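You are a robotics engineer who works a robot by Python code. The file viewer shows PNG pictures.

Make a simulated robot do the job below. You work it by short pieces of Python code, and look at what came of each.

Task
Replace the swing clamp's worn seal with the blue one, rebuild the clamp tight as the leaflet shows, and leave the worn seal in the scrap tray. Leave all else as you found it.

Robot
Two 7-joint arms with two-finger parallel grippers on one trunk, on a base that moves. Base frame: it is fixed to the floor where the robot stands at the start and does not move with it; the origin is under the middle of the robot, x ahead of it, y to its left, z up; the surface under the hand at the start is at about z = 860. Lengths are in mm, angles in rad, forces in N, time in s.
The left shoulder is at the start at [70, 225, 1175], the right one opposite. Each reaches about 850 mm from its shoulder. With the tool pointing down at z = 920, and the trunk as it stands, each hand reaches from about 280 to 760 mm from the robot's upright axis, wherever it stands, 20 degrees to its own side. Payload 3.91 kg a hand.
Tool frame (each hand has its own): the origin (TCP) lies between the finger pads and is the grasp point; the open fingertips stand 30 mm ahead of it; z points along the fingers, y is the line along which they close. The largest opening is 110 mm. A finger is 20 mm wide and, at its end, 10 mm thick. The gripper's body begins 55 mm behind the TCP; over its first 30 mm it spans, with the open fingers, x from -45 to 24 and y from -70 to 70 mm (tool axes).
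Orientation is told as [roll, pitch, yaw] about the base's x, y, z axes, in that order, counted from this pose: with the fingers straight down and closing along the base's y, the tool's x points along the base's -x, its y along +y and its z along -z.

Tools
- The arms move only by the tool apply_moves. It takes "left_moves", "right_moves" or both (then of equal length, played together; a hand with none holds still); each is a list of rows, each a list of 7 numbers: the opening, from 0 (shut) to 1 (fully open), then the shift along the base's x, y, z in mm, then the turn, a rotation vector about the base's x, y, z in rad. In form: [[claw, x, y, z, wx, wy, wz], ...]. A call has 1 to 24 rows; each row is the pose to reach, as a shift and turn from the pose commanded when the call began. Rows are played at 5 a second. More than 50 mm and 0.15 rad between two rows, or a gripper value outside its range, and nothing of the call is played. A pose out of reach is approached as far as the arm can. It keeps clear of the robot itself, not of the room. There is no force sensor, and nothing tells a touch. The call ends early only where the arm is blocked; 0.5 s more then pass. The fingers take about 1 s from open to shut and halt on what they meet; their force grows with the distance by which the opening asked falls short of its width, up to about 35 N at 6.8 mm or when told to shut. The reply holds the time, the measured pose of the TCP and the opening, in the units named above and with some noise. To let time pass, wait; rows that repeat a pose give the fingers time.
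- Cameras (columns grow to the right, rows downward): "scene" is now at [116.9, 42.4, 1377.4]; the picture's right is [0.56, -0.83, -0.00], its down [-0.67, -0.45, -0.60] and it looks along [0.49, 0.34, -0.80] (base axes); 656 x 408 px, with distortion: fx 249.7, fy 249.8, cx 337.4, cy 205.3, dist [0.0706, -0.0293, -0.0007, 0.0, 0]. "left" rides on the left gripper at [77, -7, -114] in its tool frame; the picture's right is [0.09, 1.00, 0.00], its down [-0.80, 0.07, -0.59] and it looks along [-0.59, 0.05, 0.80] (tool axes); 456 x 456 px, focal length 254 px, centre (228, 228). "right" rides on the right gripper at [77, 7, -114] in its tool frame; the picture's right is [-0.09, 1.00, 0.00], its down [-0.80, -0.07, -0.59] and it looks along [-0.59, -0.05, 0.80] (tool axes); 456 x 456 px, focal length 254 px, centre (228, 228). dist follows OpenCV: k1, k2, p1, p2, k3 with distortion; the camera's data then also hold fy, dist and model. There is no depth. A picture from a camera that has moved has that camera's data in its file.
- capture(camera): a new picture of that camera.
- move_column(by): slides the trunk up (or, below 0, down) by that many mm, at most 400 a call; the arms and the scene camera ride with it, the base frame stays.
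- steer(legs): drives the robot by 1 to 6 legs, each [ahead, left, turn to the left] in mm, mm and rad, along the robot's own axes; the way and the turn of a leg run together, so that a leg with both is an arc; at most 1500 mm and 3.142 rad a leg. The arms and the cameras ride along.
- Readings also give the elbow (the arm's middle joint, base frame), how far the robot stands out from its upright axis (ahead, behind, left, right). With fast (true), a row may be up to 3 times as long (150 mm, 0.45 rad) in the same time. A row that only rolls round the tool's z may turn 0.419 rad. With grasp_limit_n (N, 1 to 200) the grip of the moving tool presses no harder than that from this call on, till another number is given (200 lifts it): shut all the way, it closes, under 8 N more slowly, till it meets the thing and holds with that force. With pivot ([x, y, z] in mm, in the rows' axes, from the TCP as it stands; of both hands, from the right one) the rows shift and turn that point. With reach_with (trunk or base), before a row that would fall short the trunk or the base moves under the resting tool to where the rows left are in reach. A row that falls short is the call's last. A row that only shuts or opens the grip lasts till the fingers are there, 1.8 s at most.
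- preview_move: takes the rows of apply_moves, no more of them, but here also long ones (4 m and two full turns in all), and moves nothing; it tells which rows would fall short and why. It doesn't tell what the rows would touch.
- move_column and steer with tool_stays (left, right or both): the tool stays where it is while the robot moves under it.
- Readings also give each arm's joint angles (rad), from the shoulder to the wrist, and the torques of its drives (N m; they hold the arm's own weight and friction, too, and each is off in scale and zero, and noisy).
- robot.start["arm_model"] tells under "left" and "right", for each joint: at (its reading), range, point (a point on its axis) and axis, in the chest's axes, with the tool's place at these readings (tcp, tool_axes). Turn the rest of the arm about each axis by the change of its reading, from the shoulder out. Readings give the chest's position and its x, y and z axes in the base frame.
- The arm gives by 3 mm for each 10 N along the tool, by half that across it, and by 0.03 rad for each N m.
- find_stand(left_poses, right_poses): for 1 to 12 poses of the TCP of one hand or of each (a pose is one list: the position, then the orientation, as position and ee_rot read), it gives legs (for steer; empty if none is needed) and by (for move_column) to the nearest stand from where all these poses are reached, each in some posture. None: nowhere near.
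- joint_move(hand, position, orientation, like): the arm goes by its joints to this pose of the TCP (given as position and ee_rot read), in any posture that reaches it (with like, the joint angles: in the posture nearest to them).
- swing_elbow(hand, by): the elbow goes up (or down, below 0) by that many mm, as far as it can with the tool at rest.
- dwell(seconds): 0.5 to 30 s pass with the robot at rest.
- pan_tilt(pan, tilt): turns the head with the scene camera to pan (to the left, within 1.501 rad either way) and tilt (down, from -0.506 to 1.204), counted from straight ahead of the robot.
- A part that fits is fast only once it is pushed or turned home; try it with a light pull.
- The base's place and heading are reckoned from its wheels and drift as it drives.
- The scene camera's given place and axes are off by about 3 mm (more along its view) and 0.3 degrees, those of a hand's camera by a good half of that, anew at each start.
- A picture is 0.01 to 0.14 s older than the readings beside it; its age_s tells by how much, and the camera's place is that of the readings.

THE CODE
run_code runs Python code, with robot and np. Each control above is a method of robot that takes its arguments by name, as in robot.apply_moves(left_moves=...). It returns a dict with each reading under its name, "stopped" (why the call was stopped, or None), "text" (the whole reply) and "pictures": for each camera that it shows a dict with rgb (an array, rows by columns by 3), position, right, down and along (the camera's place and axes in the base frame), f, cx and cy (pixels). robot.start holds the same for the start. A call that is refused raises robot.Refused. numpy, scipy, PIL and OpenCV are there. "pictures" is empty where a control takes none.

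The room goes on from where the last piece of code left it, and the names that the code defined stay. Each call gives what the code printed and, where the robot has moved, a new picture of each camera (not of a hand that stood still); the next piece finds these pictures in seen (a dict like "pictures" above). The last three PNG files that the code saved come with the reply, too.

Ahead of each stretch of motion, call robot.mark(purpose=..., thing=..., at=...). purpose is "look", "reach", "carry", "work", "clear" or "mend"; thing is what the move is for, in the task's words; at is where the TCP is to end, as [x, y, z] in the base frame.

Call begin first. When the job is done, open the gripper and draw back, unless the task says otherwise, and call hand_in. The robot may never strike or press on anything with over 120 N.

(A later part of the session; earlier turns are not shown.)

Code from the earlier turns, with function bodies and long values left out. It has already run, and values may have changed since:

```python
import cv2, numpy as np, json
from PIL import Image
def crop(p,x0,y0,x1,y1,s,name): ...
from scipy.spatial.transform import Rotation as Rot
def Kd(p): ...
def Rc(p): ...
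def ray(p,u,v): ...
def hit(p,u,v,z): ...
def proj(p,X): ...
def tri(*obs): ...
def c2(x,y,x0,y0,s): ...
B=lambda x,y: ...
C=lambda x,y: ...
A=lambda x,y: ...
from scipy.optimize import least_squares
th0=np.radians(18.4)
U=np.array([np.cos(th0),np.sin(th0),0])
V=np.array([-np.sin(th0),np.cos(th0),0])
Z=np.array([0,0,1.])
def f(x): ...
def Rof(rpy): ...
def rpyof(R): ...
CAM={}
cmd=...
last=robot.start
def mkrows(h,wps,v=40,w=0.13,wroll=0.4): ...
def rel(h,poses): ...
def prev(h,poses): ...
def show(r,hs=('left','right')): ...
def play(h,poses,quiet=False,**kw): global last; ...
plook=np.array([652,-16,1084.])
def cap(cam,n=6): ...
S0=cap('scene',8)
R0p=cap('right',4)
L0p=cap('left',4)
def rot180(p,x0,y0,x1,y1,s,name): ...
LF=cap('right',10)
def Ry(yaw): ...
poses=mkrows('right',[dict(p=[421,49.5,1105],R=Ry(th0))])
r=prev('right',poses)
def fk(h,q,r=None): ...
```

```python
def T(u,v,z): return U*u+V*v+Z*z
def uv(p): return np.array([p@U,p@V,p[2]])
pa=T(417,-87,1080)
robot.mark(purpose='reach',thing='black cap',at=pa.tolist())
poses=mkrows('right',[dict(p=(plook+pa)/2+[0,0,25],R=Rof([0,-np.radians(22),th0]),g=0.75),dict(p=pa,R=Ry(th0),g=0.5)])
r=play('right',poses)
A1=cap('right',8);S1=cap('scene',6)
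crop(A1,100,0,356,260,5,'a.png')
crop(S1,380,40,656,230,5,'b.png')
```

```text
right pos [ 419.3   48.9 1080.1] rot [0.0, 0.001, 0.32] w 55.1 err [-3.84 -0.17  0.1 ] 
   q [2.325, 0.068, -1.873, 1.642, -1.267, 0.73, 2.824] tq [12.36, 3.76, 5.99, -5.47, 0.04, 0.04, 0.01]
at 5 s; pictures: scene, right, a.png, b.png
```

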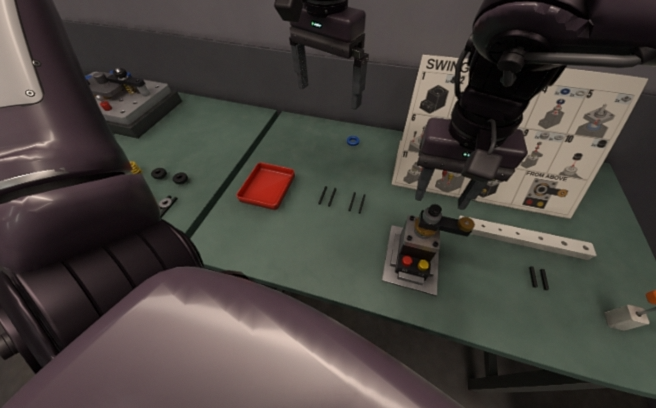

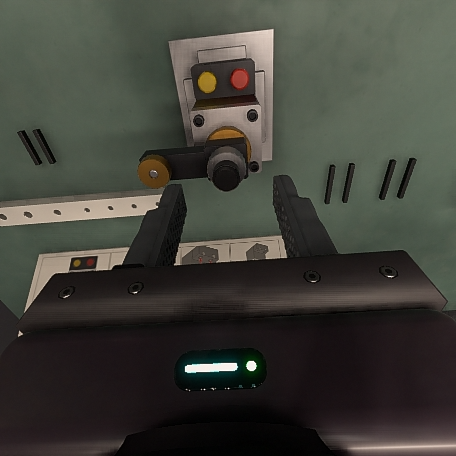

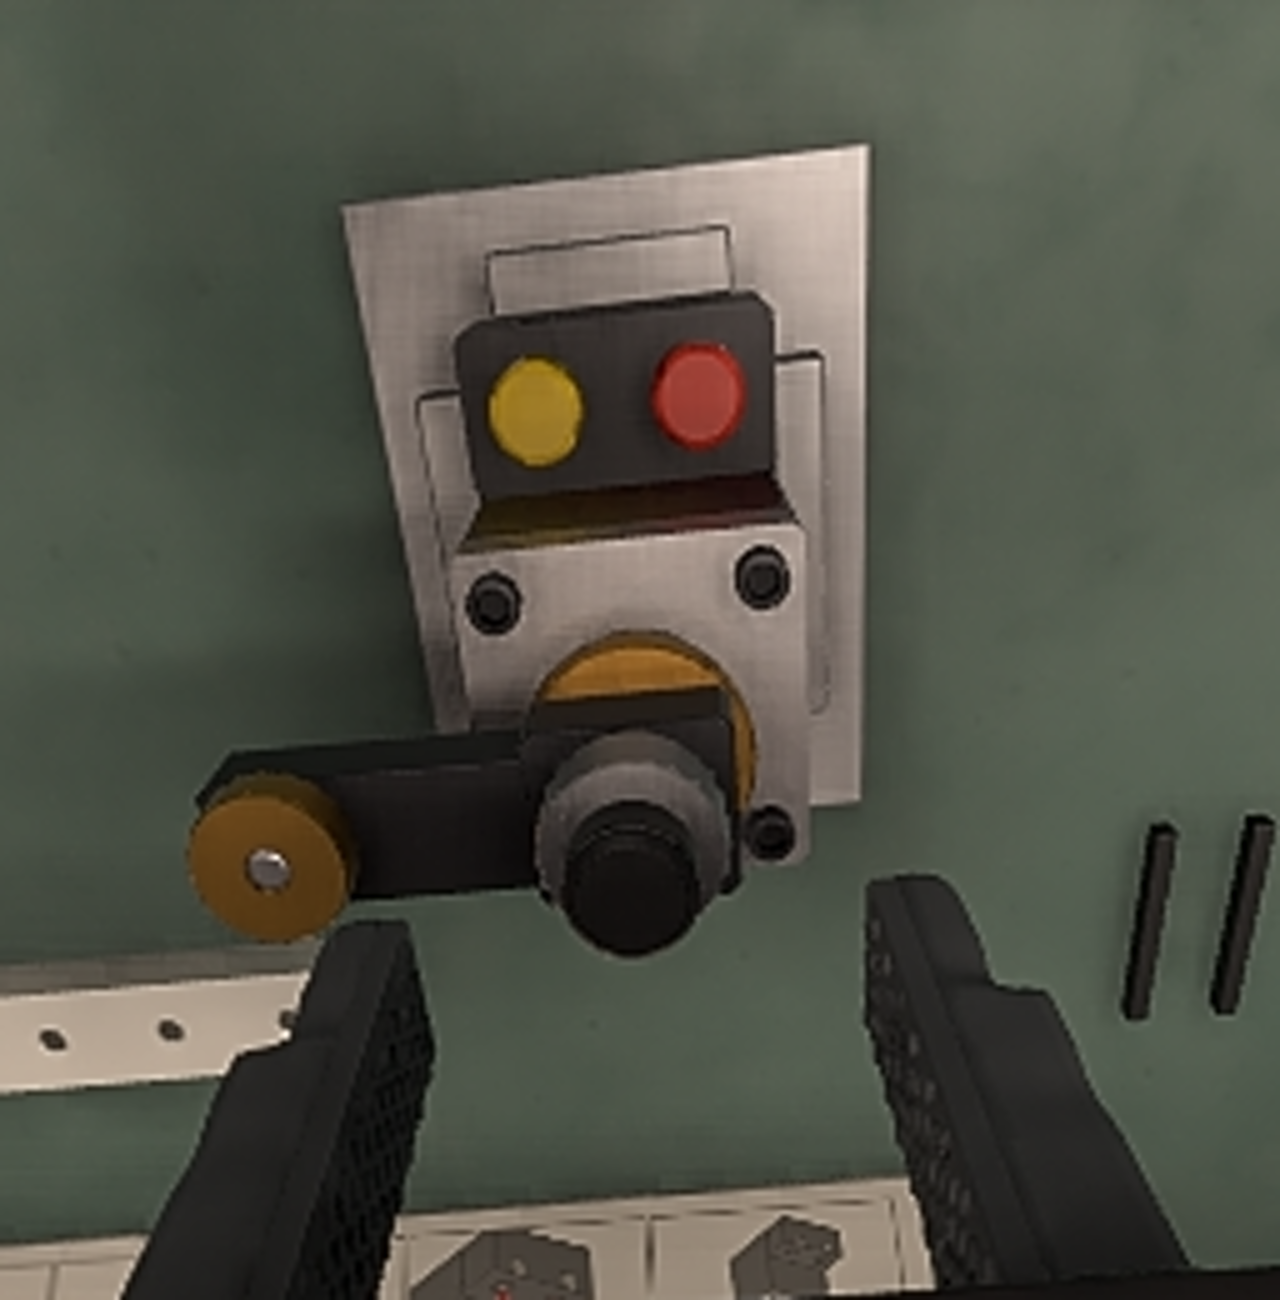

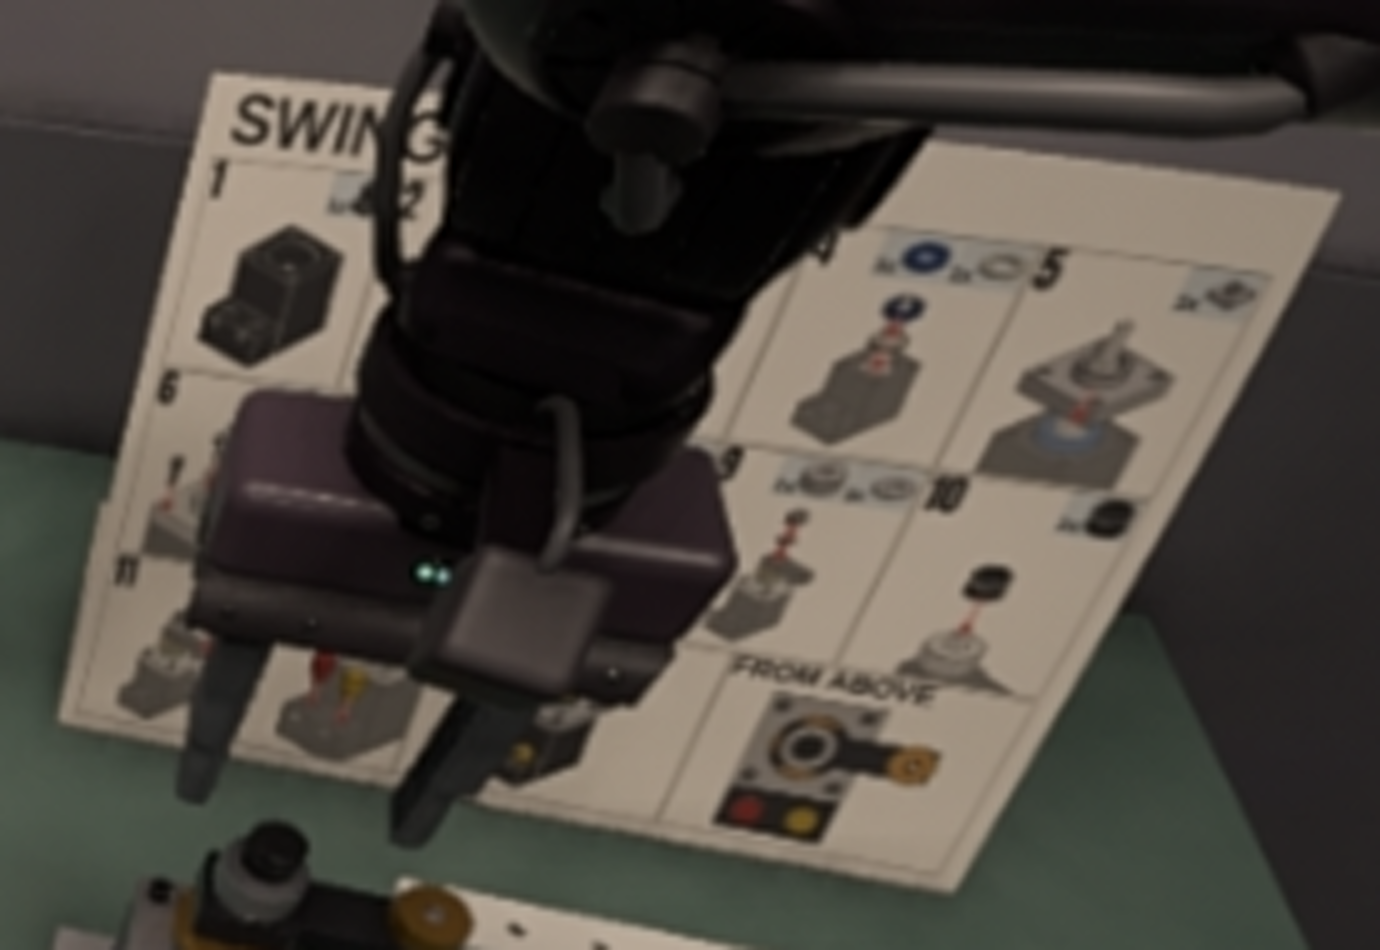

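```python
print(last['text'])
for k in('position','right','down','along'): print(k,S0[k],S1[k],A1[k])
D=lambda x,y:(A1,*c2(x,y,100,0,5))
E=lambda x,y:(S0,*c2(x,y,370,190,10))
C0=lambda x,y:(R0p,*c2(x,y,0,0,3))
def tr(n,*o):
    X,e=tri(*o);print(n,uv(X),X,np.array(e).ravel());return X
tr('knob',D(268,868),C0(1160,177));tr('knob',D(268,868),E(961,326));
tr('cap',D(632,893),E(645,190))
tr('sFL',D(762,580),E(391,473));tr('sFR',D(493,606),E(650,535));tr('sFR',D(493,606),C0(1192,5));tr('sBL',D(770,835),E(414,272))
tr('red',D(699,397),E(367,698));tr('yel',D(536,413),E(532,742))
tr('plateFL',D(869,144),E(119,897));tr('plateFR',D(342,207),E(666,1047));tr('plateBL',D(860,800),E(211,352));tr('plateBL',D(860,800),(L0p,87,74))
tr('rack2',D(171,1029),C0(842,484));tr('rack3',D(52,1039),C0(771,512))
```

```text
t: 5.3
left_position: [479.0, 310.2, 1148.4]
left_ee_rot: [-0.002, 0.002, 0.0]
left_gripper_width: 110.0
left_joint angles: [2.716, 0.623, -2.534, 1.618, -1.464, 0.827, 2.164]
left_joint torques: [12.32, -6.08, 8.28, -4.85, -0.02, -0.02, 0.04]
left_elbow: [188.5, 390.6, 1396.3]
right_position: [419.3, 48.9, 1080.1]
right_ee_rot: [0.0, 0.001, 0.32]
right_gripper_width: 55.1
right_joint angles: [2.325, 0.068, -1.873, 1.642, -1.267, 0.73, 2.824]
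right_joint torques: [12.36, 3.76, 5.99, -5.47, 0.04, 0.04, 0.01]
right_elbow: [294.7, -223.7, 1376.4]
right joints allow a turn about the tool's z of: [0.175, -6.283]
trunk travel left (down, up): [-670.0, 270.0]
robot x, y, heading: [-1.2, -1.0, 0.002]
stands out: [531.0, 265.0, 474.0, 286.0]
chest position: [5.1, 2.9, 1174.6]
chest axes: [[1.0, 0.0, -0.0037], [0.0, 1.0, -0.0018], [0.0037, 0.0018, 1.0]]
head pan, tilt: [0.593, 0.927]
position [ 116.9   42.4 1377.4] [ 116.4   43.9 1377.7] [ 344.6   30.9 1193.4]
right [ 0.56 -0.83 -0.  ] [ 0.56 -0.83 -0.  ] [-0.23  0.97 -0.  ]
down [-0.67 -0.45 -0.6 ] [-0.66 -0.45 -0.6 ] [0.78 0.19 0.59]
along [ 0.49  0.34 -0.8 ] [ 0.5   0.33 -0.8 ] [ 0.58  0.14 -0.8 ]
knob [ 415.4  -145.99 1006.4 ] [ 440.25   -7.4  1006.4 ] [-0.1 -0.2  0.1  0.2]
knob [ 416.35 -146.64 1004.6 ] [ 441.35   -7.72 1004.6 ] [-0.  0. -0. -0.]
cap [ 417.28  -88.46 1022.46] [ 423.87   47.77 1022.46] [-0.2 -0.1 -0.1 -0.1]
sFL [392.04 -63.3  953.86] [391.98  63.68 953.86] [0.1 0.  0.  0. ]
sFR [ 392.34 -111.34  953.01] [407.42  18.2  953.01] [0.2 0.  0.1 0. ]
sFR [ 391.78 -111.53  953.17] [406.96  17.84 953.17] [-0.2 -0.5  0.2  0.6]
sBL [439.85 -63.1  954.12] [437.28  78.96 954.12] [0.3 0.2 0.1 0.1]
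red [368.16 -71.25 907.51] [371.83  48.6  907.51] [0.1 0.  0.  0. ]
yel [ 368.07 -103.42  906.88] [381.89  18.05 906.88] [0.1 0.  0.  0. ]
plateFL [331.3  -33.07 865.63] [324.8   73.19 865.63] [-0.1 -0.  -0.  -0. ]
plateFR [ 331.83 -142.34  864.44] [359.8  -30.32 864.44] [-0.2 -0.  -0.1 -0. ]
plateBL [470.95 -32.69 863.45] [457.19 117.63 863.45] [0.1 0.1 0.  0.1]
plateBL [469.5  -32.67 864.96] [455.81 117.19 864.96] [ 0.3 -0.5 -0.1  0.6]
rack2 [ 515.73 -232.36  878.97] [562.71 -57.69 878.97] [-0. -0.  0.  0.]
rack3 [ 515.71 -267.72  879.16] [573.85 -91.25 879.16] [-0.  -0.1  0.1  0.1]
at 5 s; pictures: none, as the robot has not moved
```

```python
def view(p,x0,y0,x1,y1,s,name,curves=(),pts=(),gamma=1.0,grid=False):
    im=p['rgb'][y0:y1,x0:x1]
    if gamma!=1: im=(255*(im/255.)**gamma).astype(np.uint8)
    im=cv2.resize(im,None,fx=s,fy=s,interpolation=cv2.INTER_CUBIC).copy()
    tf=lambda q:((q-[x0,y0]+.5)*s-.5)
    cols=[(0,255,255),(255,0,255),(0,255,0),(255,255,0),(255,80,80),(120,160,255)]
    for i,c in enumerate(curves):
        q=tf(proj(p,c));cv2.polylines(im,[(q*16).round().astype(np.int32)],False,cols[i%6],1,cv2.LINE_AA,4)
    for X in pts:
        q=tf(proj(p,X))[0];cv2.drawMarker(im,tuple(int(round(a)) for a in q),(255,0,0),cv2.MARKER_CROSS,10,1)
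    Image.fromarray(im).save(name)
def circ(c,r,n=72,R=np.eye(3)):
    a=np.linspace(0,2*np.pi,n+1);return np.array(c)+(R@np.c_[r*np.cos(a),r*np.sin(a),0*a].T).T
def toolpose(h,p):
    # tool pose from a picture's camera data
    t,Rct=CAM[h];Rt=Rct.T@Rc(p);Rt=Rt.T;return p['position']-Rt@t,Rt
def fingers(h,p,w):
    o,Rt=toolpose(h,p);out=[]
    for sg in(1,-1):
        out.append(np.array([o+Rt@np.array(q) for q in([10,sg*w/2,-20],[10,sg*w/2,30],[-10,sg*w/2,30],[-10,sg*w/2,-20])]))
    return out
AX=T(416,-87.3,0)
view(A1,150,90,310,250,8,'a.png',[circ(AX+Z*1023,9),circ(AX+Z*1008,14),circ(AX+Z*995,14),circ(AX+Z*968,20)]+fingers('right',A1,55.1),gamma=0.6)
view(A1,150,90,310,250,8,'b.png',gamma=0.55)
view(S0,395,195,485,285,14,'c.png',[circ(AX+Z*1023,9),circ(AX+Z*1008,14),circ(AX+Z*995,14),circ(AX+Z*968,20)],gamma=0.6)
print(toolpose('right',A1))
```

```text
(array([ 419.96,   49.29, 1079.88]), array([[-0.95, -0.31,  0.  ],
       [-0.31,  0.95, -0.  ],
       [-0.  , -0.  , -1.  ]]))
at 5 s; pictures: a.png, b.png, c.png
```

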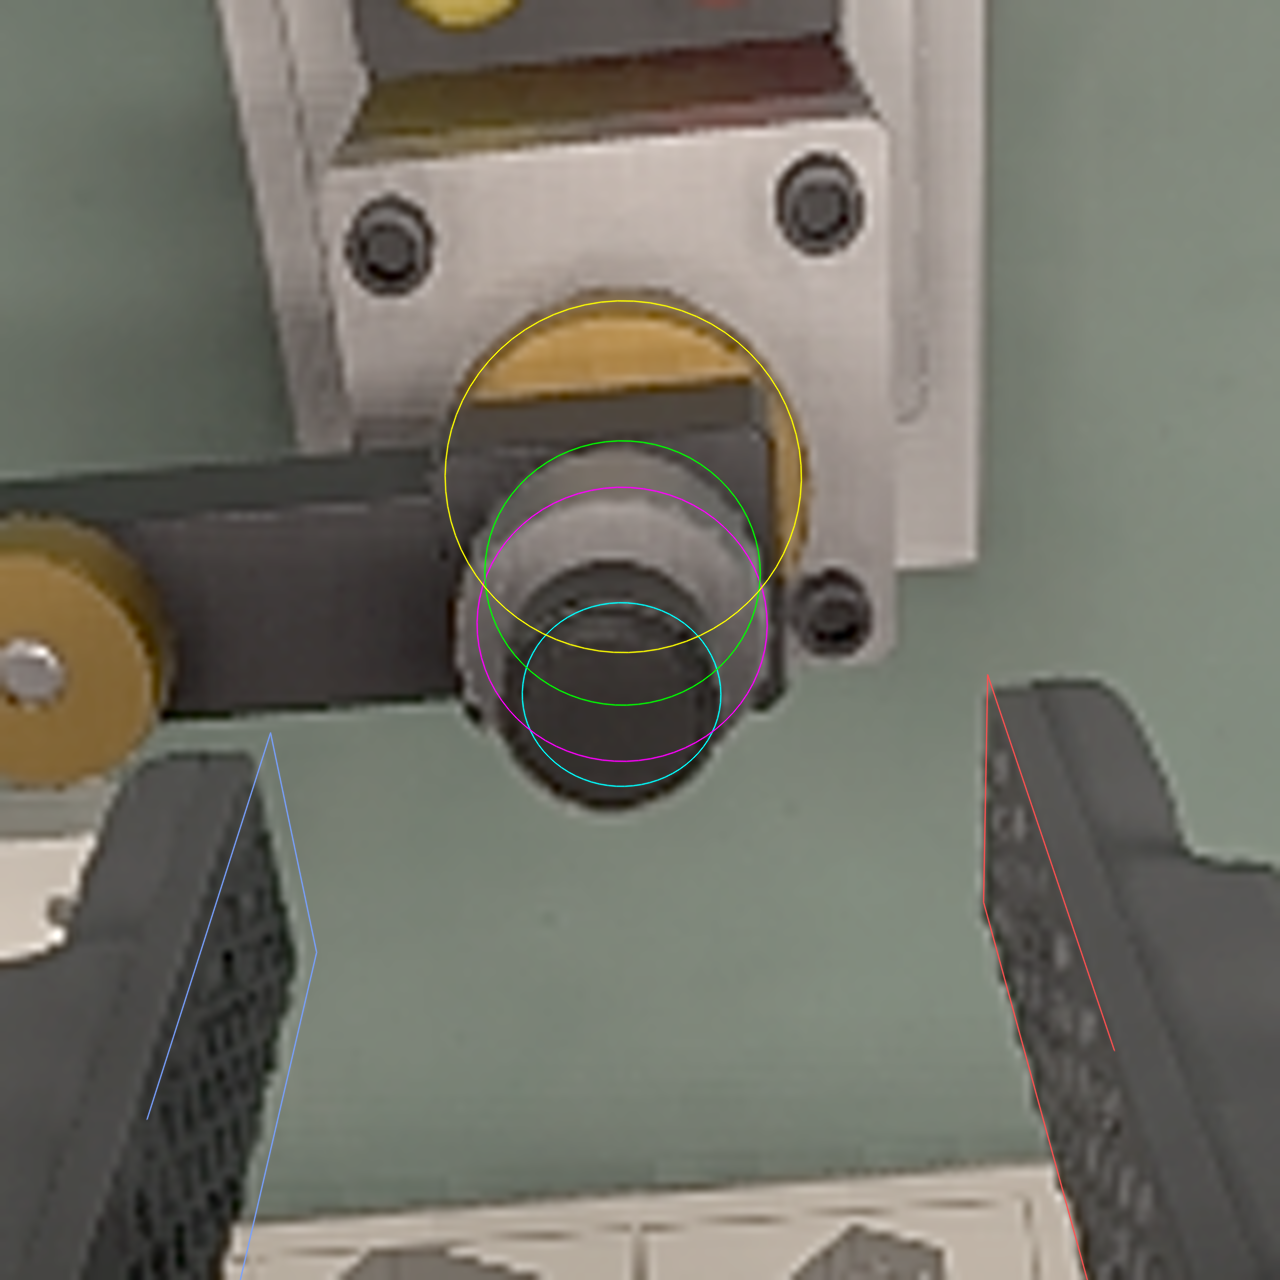

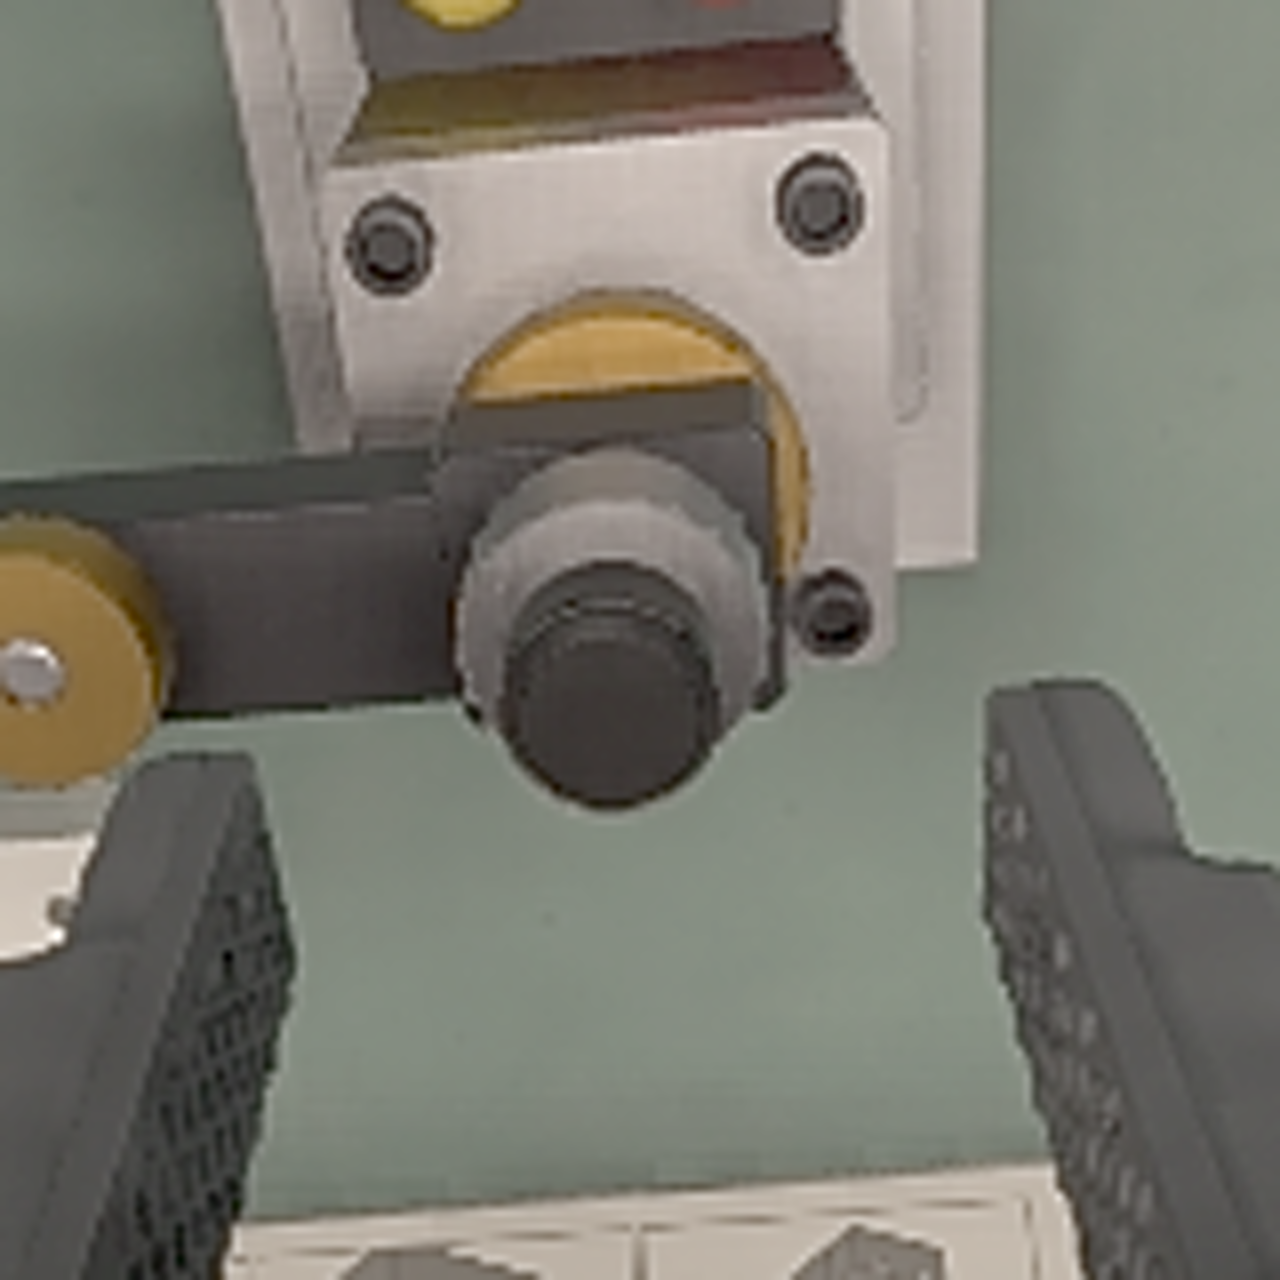

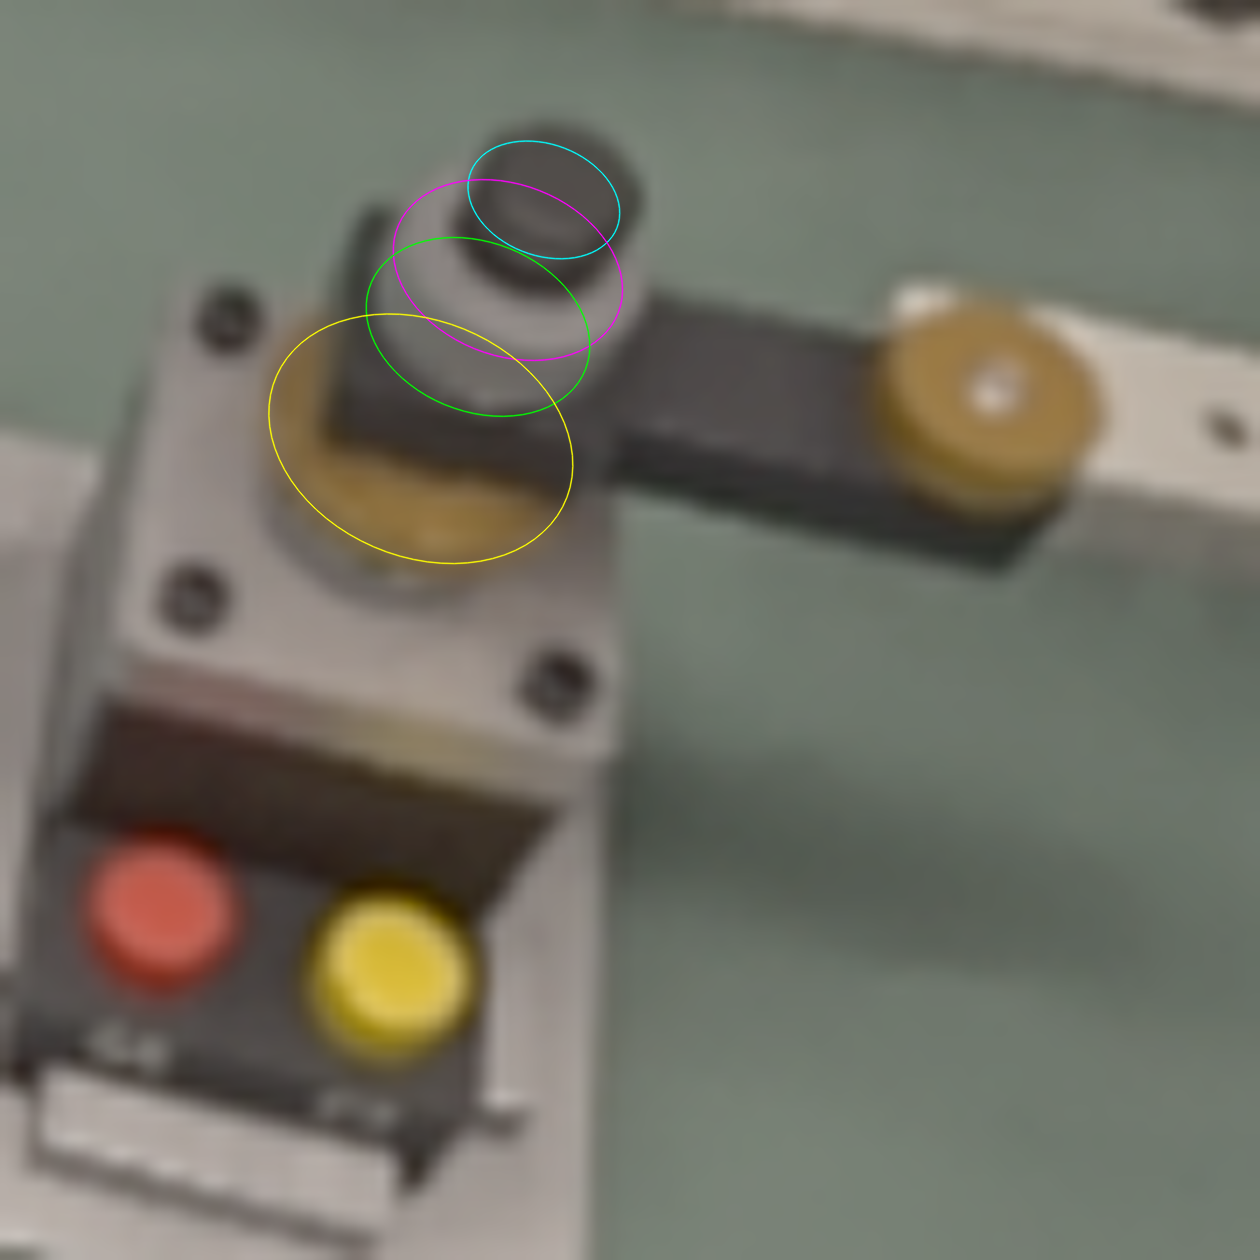

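```python
rs=[robot.capture(camera='right') for _ in range(20)]
print(rs[0].keys())
pp=np.array([r['right_position'] for r in rs]);cp=np.array([r['pictures']['right']['position'] for r in rs]);rr=np.array([r['right_ee_rot'] for r in rs])
print(pp.mean(0),pp.std(0),cp.mean(0),cp.std(0),(cp-pp).std(0));print(rr.mean(0)*1000,rr.std(0)*1000)
print(np.array([r['pictures']['right']['along'] for r in rs]).std(0)*1000)
tq=np.array([r['right_joint torques'] for r in rs]);print(tq.mean(0),tq.std(0))
print(np.array([r['right_joint angles'] for r in rs]).std(0)*1000, [r['t'] for r in rs])
```

```text
dict_keys(['stopped', 'text', 'taken', 'pictures'])
Traceback (most recent call last):
  File "code11", line 4, in <module>
    pp=np.array([r['right_position'] for r in rs]);cp=np.array([r['pictures']['right']['position'] for r in rs]);rr=np.array([r['right_ee_rot'] for r in rs])
                 ~^^^^^^^^^^^^^^^^^^
KeyError: 'right_position'
at 5 s; pictures: none, as the robot has not moved
```

```python
print(rs[0]['text'],rs[0]['taken'])
cp=np.array([r['pictures']['right']['position'] for r in rs]);print(cp[:6],cp.mean(0),cp.std(0))
print(np.array([r['pictures']['right']['along'] for r in rs]).std(0)*1000,[r['pictures']['right']['age_s'] for r in rs])
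print([m for m in dir(robot) if not m.startswith('_')])
print(seen['right']['position'],A1['position'],last['pictures'].keys(), [ (k,v['position']) for k,v in last['pictures'].items()])
print(np.std([r['pictures']['right']['rgb'].astype(float) for r in rs],axis=0).mean())
```

```text
taken 
[[ 344.6   30.9 1193.4]
 [ 344.6   30.9 1193.4]
 [ 344.6   30.9 1193.4]
 [ 344.6   30.9 1193.4]
 [ 344.6   30.9 1193.4]
 [ 344.6   30.9 1193.4]] [ 344.6   30.9 1193.4] [0. 0. 0.]
[0. 0. 0.] [0.042, 0.042, 0.042, 0.042, 0.042, 0.042, 0.042, 0.042, 0.042, 0.042, 0.042, 0.042, 0.042, 0.042, 0.042, 0.042, 0.042, 0.042, 0.042, 0.042]
['Refused', 'start']
[ 344.6   30.9 1193.4] [ 344.6   30.9 1193.4] dict_keys([]) []
2.9443538659840836
at 5 s; pictures: none, as the robot has not moved
```

```python
th=np.radians(18.6)
def meas(h):
    p=robot.capture(camera=h)['pictures'][h];return toolpose(h,p)
def yawof(R): return rpyof(R)[2]
def resync(h,verbose=False):
    o,Rt=meas(h)
    if verbose: print(h,'settled',uv(o),'rpy',np.round(rpyof(Rt),4).tolist(),'err',uv(o-cmd[h]['p']),'rerr',np.round(Rot.from_matrix(Rt@cmd[h]['R'].T).as_rotvec(),4).tolist())
    cmd[h]['p']=o;cmd[h]['R']=Rt
def state(h):
    o,Rt=meas(h)
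    print(h,'settled',uv(o),'rpy',np.round(rpyof(Rt),4).tolist(),'err',uv(o-cmd[h]['p']),'rerr',np.round(Rot.from_matrix(Rt@cmd[h]['R'].T).as_rotvec(),4).tolist(),'w',last[h+'_gripper_width'])
    return o,Rt
resync('right',True)
AXu,AXv=416.3,-87.6
pg=T(AXu,AXv,1041.5)
robot.mark(purpose='reach',thing='black cap',at=pg.tolist())
r=play('right',mkrows('right',[dict(p=T(AXu,AXv,1060),R=Ry(th),g=0.36,v=12),dict(p=pg,g=0.33,v=10)]))
state('right')
A2=cap('right',6);S2=cap('scene',4)
AX=T(AXu,AXv,0)
view(A2,150,110,310,270,8,'a.png',[circ(AX+Z*1023,9.7),circ(AX+Z*1009,15)]+fingers('right',A2,last['right_gripper_width']),gamma=0.55)
view(S2,395,175,485,265,12,'b.png',gamma=0.6)
```

```text
right settled [ 414.05  -85.79 1079.88] rpy [-0.0007, -0.002, 0.3194] err [-2.95  1.21 -0.12] rerr [-0.0, -0.0021, -0.0017]
right pos [ 422.2   46.6 1041.9] rot [-0.005, 0.006, 0.326] w 41.6 err [-0.47 -1.68  0.4 ] 
   q [2.26, 0.063, -1.911, 1.674, -1.21, 0.656, 2.855] tq [12.95, 3.63, 6.19, -5.13, -0.01, 0.01, -0.01]
right settled [ 415.58  -88.59 1041.78] rpy [-0.0038, 0.0047, 0.3274] err [-0.72 -0.99  0.28] rerr [-0.0051, 0.0033, 0.0028] w 41.6
at 7 s; pictures: scene, right, a.png, b.png
```

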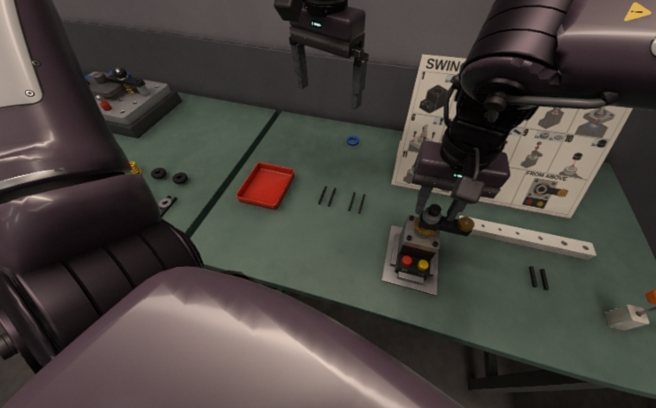

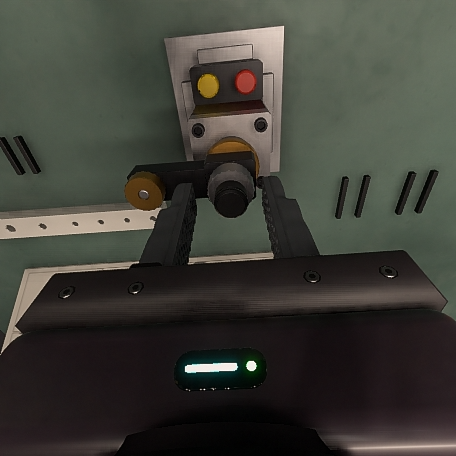

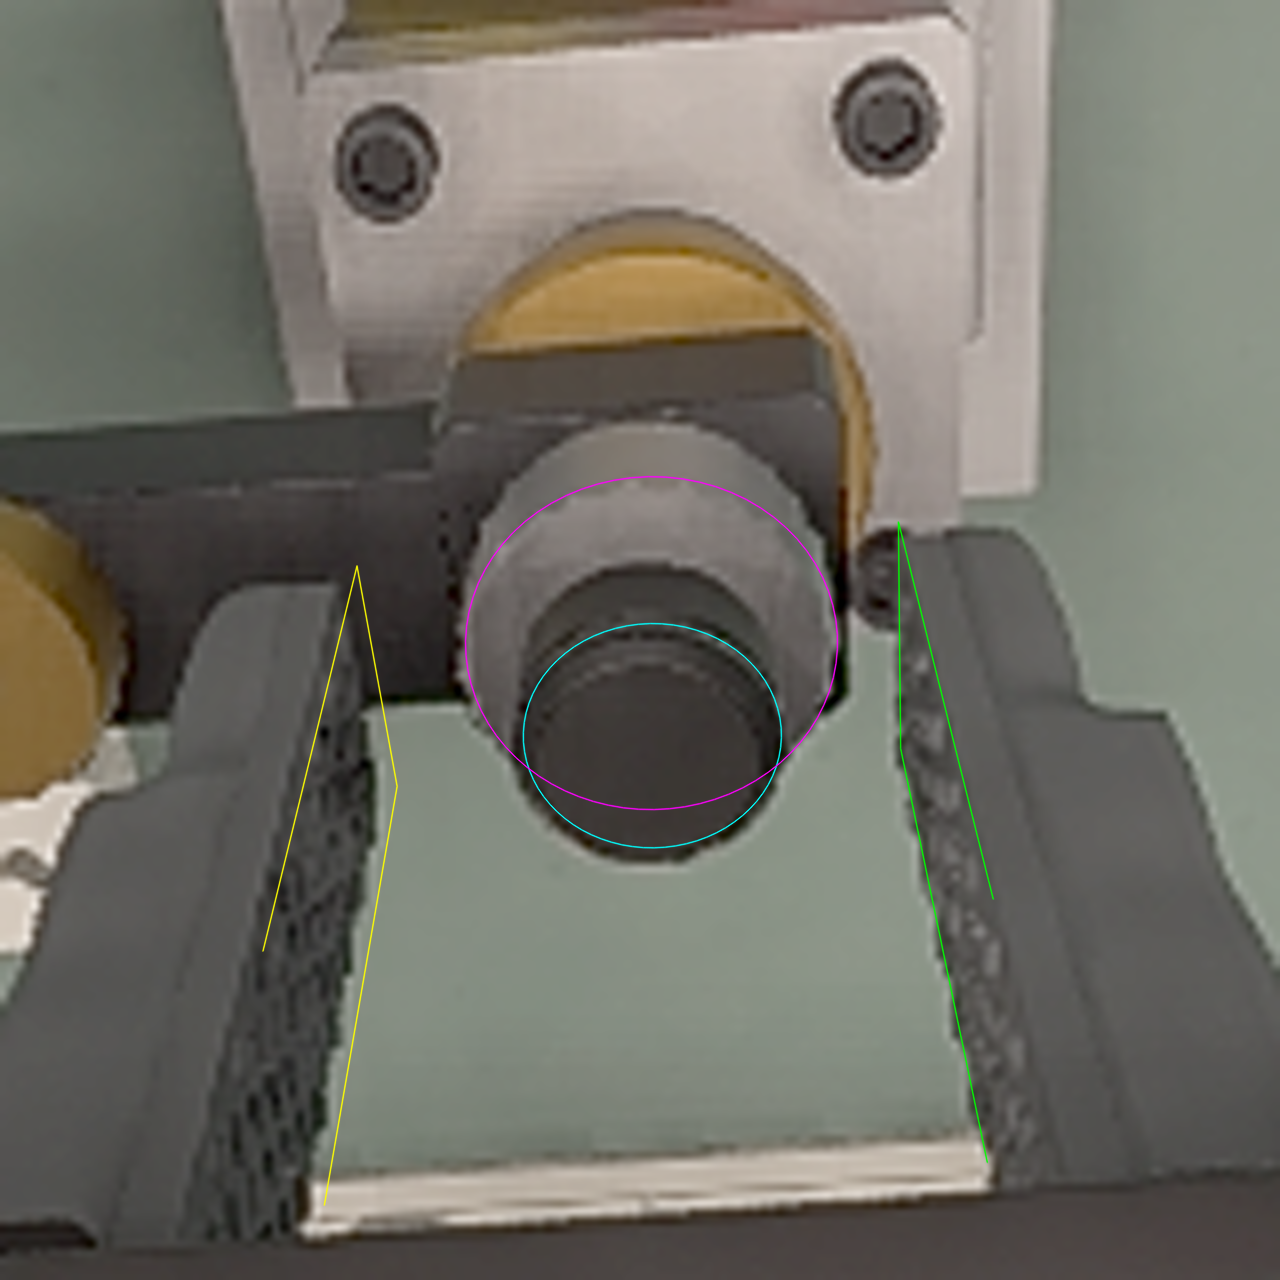

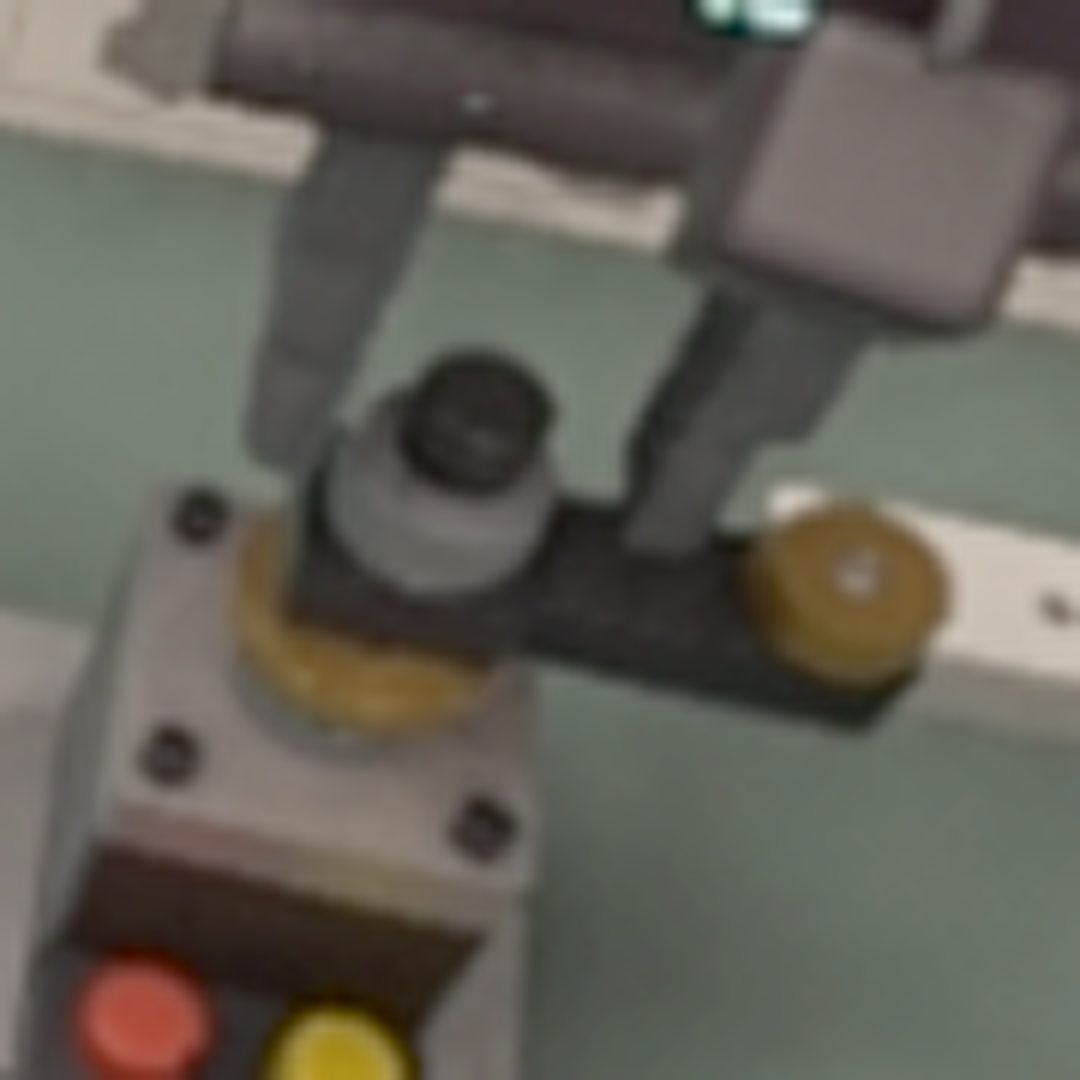

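```python
def mv(h,d=(0,0,0),g=None,n=None,R=None,v=40,**kw):
    wp=dict(p=cmd[h]['p']+T(*d),v=v)
    if g is not None: wp['g']=g
    if n: wp['n']=n
    if R is not None: wp['R']=R
    return play(h,mkrows(h,[wp]),quiet=True,**kw)
def grip(h,g,lim=None):
    c=cmd[h];kw={} if lim is None else dict(grasp_limit_n=lim)
    r=play(h,[(c['p'].copy(),c['R'].copy(),g)],quiet=True,**kw);return r
robot.mark(purpose='reach',thing='black cap',at=T(416,-87,1041.5).tolist())
mv('right',(0.3,1.3,0),n=1)
r=grip('right',0,15);state('right');print(r['right_joint torques'])
robot.mark(purpose='work',thing='black cap',at=T(416,-87,1045.5).tolist())
r=mv('right',(0,0,4),n=2);state('right');print(r['right_joint torques'])
A3=cap('right',4)
view(A3,150,110,310,270,8,'a.png',[circ(AX+Z*1023,9.7),circ(AX+Z*1009,15)],gamma=0.55)
```

```text
right settled [ 417.55  -86.74 1044.44] rpy [0.006, -0.0032, 0.3278] err [ 0.95 -0.44  2.94] rerr [0.0067, -0.0011, 0.0032] w 19.5
[12.1, 3.49, 5.56, -3.81, 0.06, -0.01, 0.06]
right settled [ 417.69  -87.34 1046.74] rpy [0.0039, -0.0032, 0.3253] err [ 1.09 -1.04  1.24] rerr [0.0047, -0.0017, 0.0007] w 19.5
[13.36, 3.56, 6.05, -5.12, 0.05, 0.11, -0.06]
at 10 s; pictures: scene, right, a.png
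```

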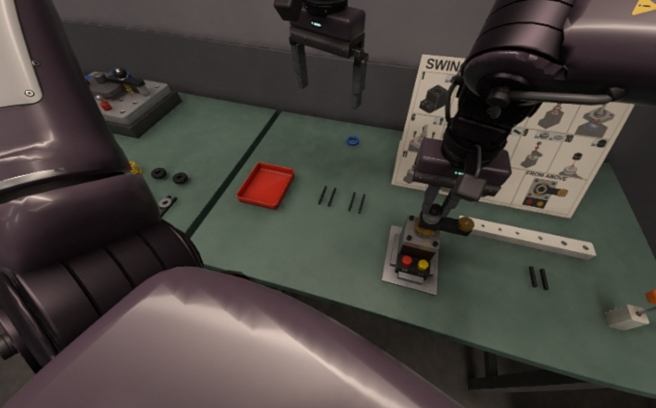

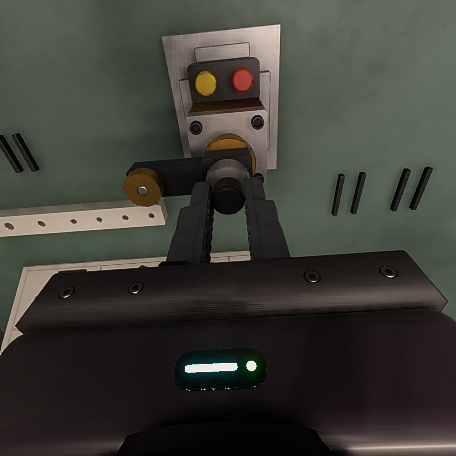

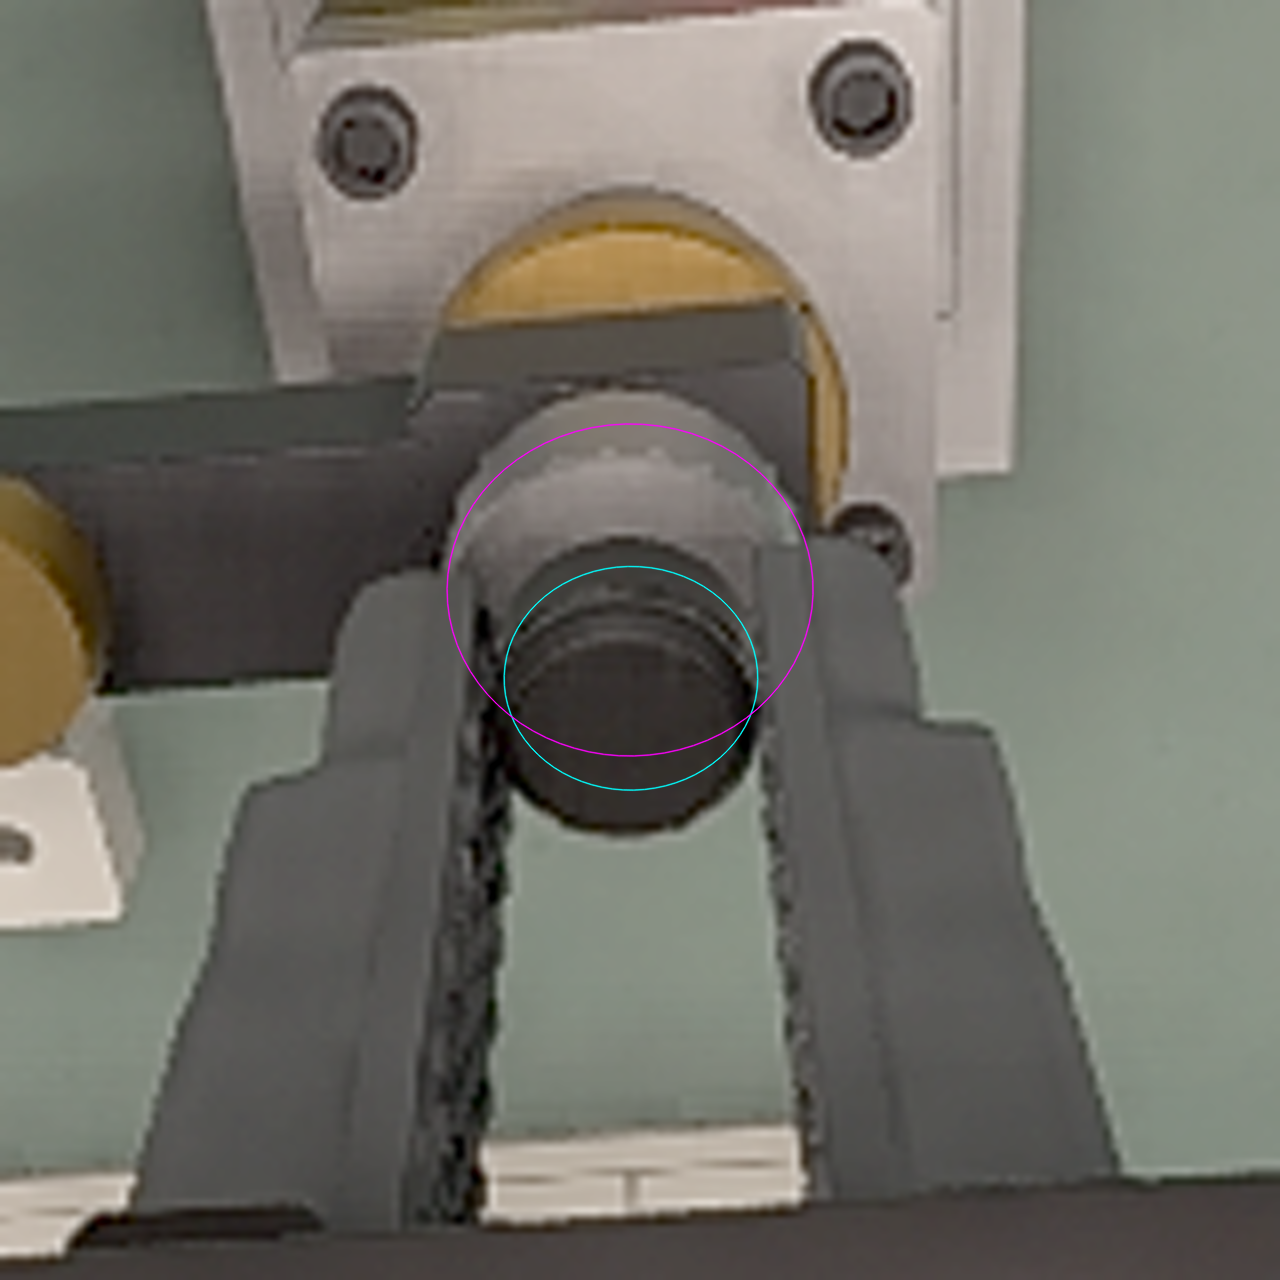

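```python
F2=lambda x,y:(A2,*c2(x,y,150,110,8));F3=lambda x,y:(A3,*c2(x,y,150,110,8));F1=lambda x,y:(A1,*c2(x,y,150,90,8))
for n,z,o in [('sFL',953.5,[F1(820,208),F2(886,125),F3(860,103)]),('sFR',953.5,[F1(389,250),F2(386,166),F3(367,147)]),('plateBL',865,[F1(975,561),F2(1037,491),F3(1013,470)]),('armcorner',992,[F1(760,428),F2(822,395),F3(800,362)]),('nut front',1009,[F1(612,497),F2(640,478),F3(620,450)]),('cap rear',1023,[F1(612,810),F2(650,863),F3(630,835)])]:
    print(n,[uv(hit(*a,z)) for a in o])
S3=cap('scene',4)
view(S3,395,175,485,265,12,'b.png',gamma=0.6)
```

```text
sFL [array([392.07, -63.27, 953.5 ]), array([391.46, -63.08, 953.5 ]), array([393.4 , -63.07, 953.5 ])]
sFR [array([ 392.18, -111.43,  953.5 ]), array([ 391.38, -111.03,  953.5 ]), array([ 393.43, -111.24,  953.5 ])]
plateBL [array([470.27, -33.28, 865.  ]), array([469.55, -32.07, 865.  ]), array([472.05, -32.33, 865.  ])]
armcorner [array([403.05, -72.44, 992.  ]), array([402.57, -72.22, 992.  ]), array([404.02, -71.99, 992.  ])]
nut front [array([ 402.58,  -86.96, 1009.  ]), array([ 401.42,  -87.32, 1009.  ]), array([ 403.45,  -87.29, 1009.  ])]
cap rear [array([ 427.4,  -89.2, 1023. ]), array([ 427.43,  -88.57, 1023.  ]), array([ 430.25,  -88.79, 1023.  ])]
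at 10 s; pictures: b.png
```

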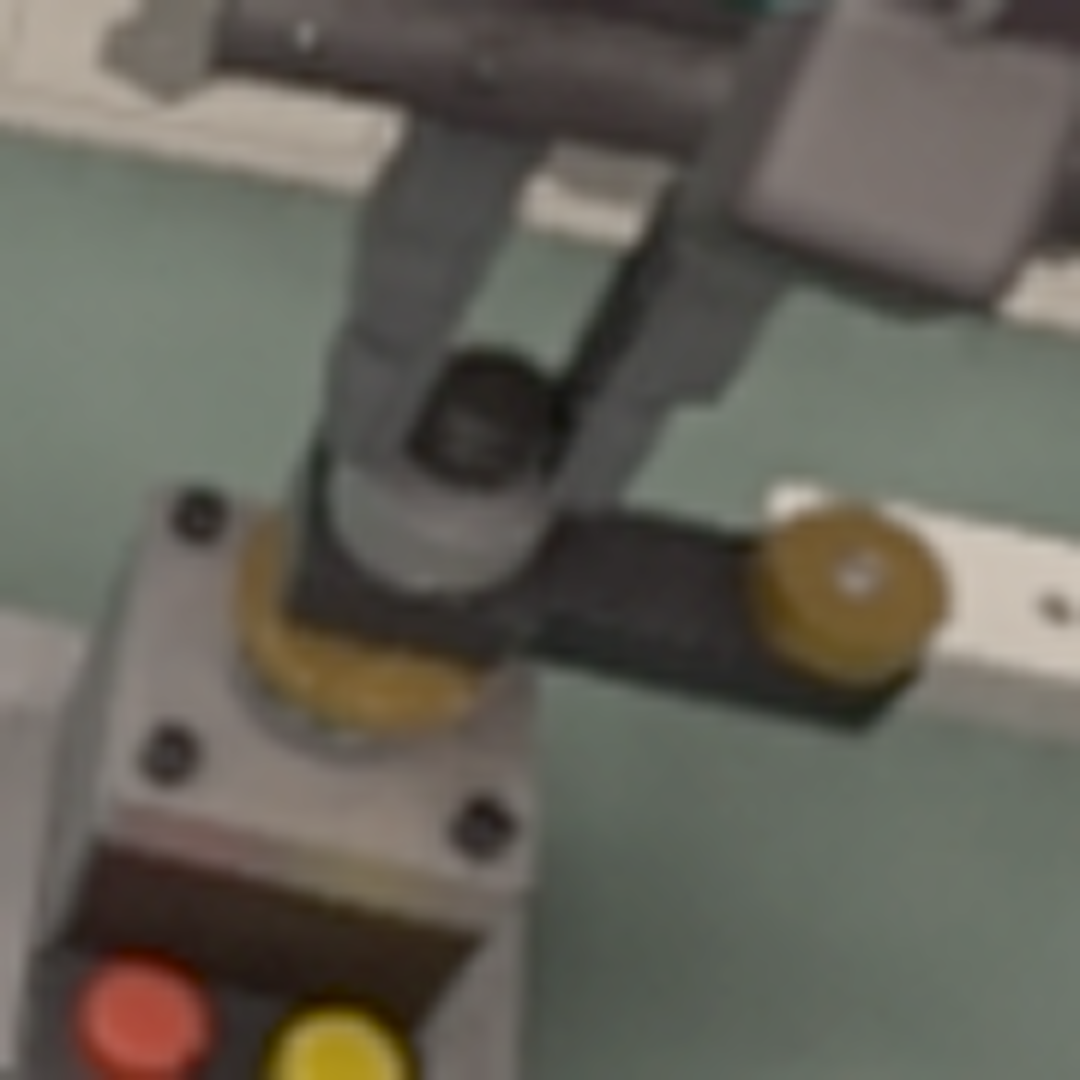

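```python
def gray(p): return cv2.cvtColor((255*(p['rgb']/255.)**0.6).astype(np.uint8),cv2.COLOR_RGB2GRAY)
def lk(pa,pb,pts,guess=None,win=11):
    pts=np.array(pts,np.float32).reshape(-1,1,2)
    g=pts.copy() if guess is None else np.array(guess,np.float32).reshape(-1,1,2)
    q,st,er=cv2.calcOpticalFlowPyrLK(gray(pa),gray(pb),pts,g,winSize=(win,win),maxLevel=1,flags=cv2.OPTFLOW_USE_INITIAL_FLOW,criteria=(3,50,0.001))
    return q.reshape(-1,2)
feat=[(F2(886,125)[1:],953.5),(F2(386,166)[1:],953.5),((208.5,85),907),((245,81),907),((164.5,39),865),((283.5,26.5),865),(F2(1037,491)[1:],865),((144,194),1006),((43,226),879),((73,224),879),((101,222),879),((128,220),879),((11,228),879),((345,178),865),((366,177),865),((412,173),865),((434,172),865),((338,216),865),((358,215),865),((399,212),865),((419,210),865),((19,138),865),((35,171),865),((20,173),865)]
pts=np.array([f[0] for f in feat]);X=np.array([hit(A2,*f[0],f[1]) for f in feat])
def withpose(p,x):
    q=dict(p);R=Rc(p)@Rot.from_rotvec(x[3:6]).as_matrix().T
    q['right'],q['down'],q['along']=R;q['position']=p['position']+x[:3];return q
def pnp(p,X,q,verbose=True):
    r=least_squares(lambda x:(proj(withpose(p,x),X)-q).ravel(),np.zeros(6),loss='soft_l1',f_scale=0.3,x_scale=[1,1,1,.005,.005,.005])
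    if verbose: print('rms',np.sqrt(np.mean(r.fun**2)),'corr',uv(r.x[:3]),uv(r.x[3:]*1000))
    return withpose(p,r.x)
for nm,pb in(('A3',A3),('A1',A1)):
    q=lk(A2,pb,pts,proj(pb,X));pb2=pnp(pb,X,q)
    o,Rt=toolpose('right',pb2);print(nm,uv(o),np.round(rpyof(Rt),4).tolist(),'reading',uv(toolpose('right',pb)[0]),np.round(rpyof(toolpose('right',pb)[1]),4).tolist())
print('A2',uv(toolpose('right',A2)[0]),np.round(rpyof(toolpose('right',A2)[1]),4).tolist())
print(last['text'])
```

```text
rms 7.234740870307721 corr [-1.5  -0.02 -0.39] [-0.03  1.53  3.81]
A3 [ 416.04  -87.07 1046.24] [0.0039, -0.0016, 0.3291] reading [ 417.69  -87.34 1046.74] [0.0039, -0.0032, 0.3253]
rms 17.190239894561408 corr [-1.09  0.45  0.16] [-1.47 -0.69  2.2 ]
A1 [ 413.05  -85.33 1080.1 ] [-0.0022, -0.0027, 0.3216] reading [ 414.05  -85.79 1079.88] [-0.0007, -0.002, 0.3194]
A2 [ 415.58  -88.59 1041.78] [-0.0038, 0.0047, 0.3274]
t: 10.3
left_position: [479.0, 310.4, 1147.8]
left_ee_rot: [-0.002, 0.002, 0.0]
left_gripper_width: 110.0
left_joint angles: [2.717, 0.625, -2.534, 1.62, -1.464, 0.827, 2.164]
left_joint torques: [11.91, -5.07, 7.6, -4.67, 0.07, -0.1, -0.02]
left_elbow: [187.7, 392.0, 1392.3]
right_position: [422.7, 47.8, 1045.3]
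right_ee_rot: [0.005, -0.001, 0.328]
right_gripper_width: 19.5
right_joint angles: [2.264, 0.07, -1.902, 1.674, -1.211, 0.658, 2.854]
right_joint torques: [13.36, 3.56, 6.05, -5.12, 0.05, 0.11, -0.06]
right_elbow: [303.8, -224.2, 1363.7]
right joints allow a turn about the tool's z of: [0.175, -4.538]
trunk travel left (down, up): [-670.0, 270.0]
robot x, y, heading: [-1.2, -1.0, 0.002]
stands out: [530.0, 265.0, 474.0, 288.0]
chest position: [4.9, 1.8, 1174.8]
chest axes: [[1.0, 0.0, -0.0037], [0.0, 1.0, -0.0014], [0.0037, 0.0014, 1.0]]
head pan, tilt: [0.593, 0.927]
at 10 s; pictures: none, as the robot has not moved
```

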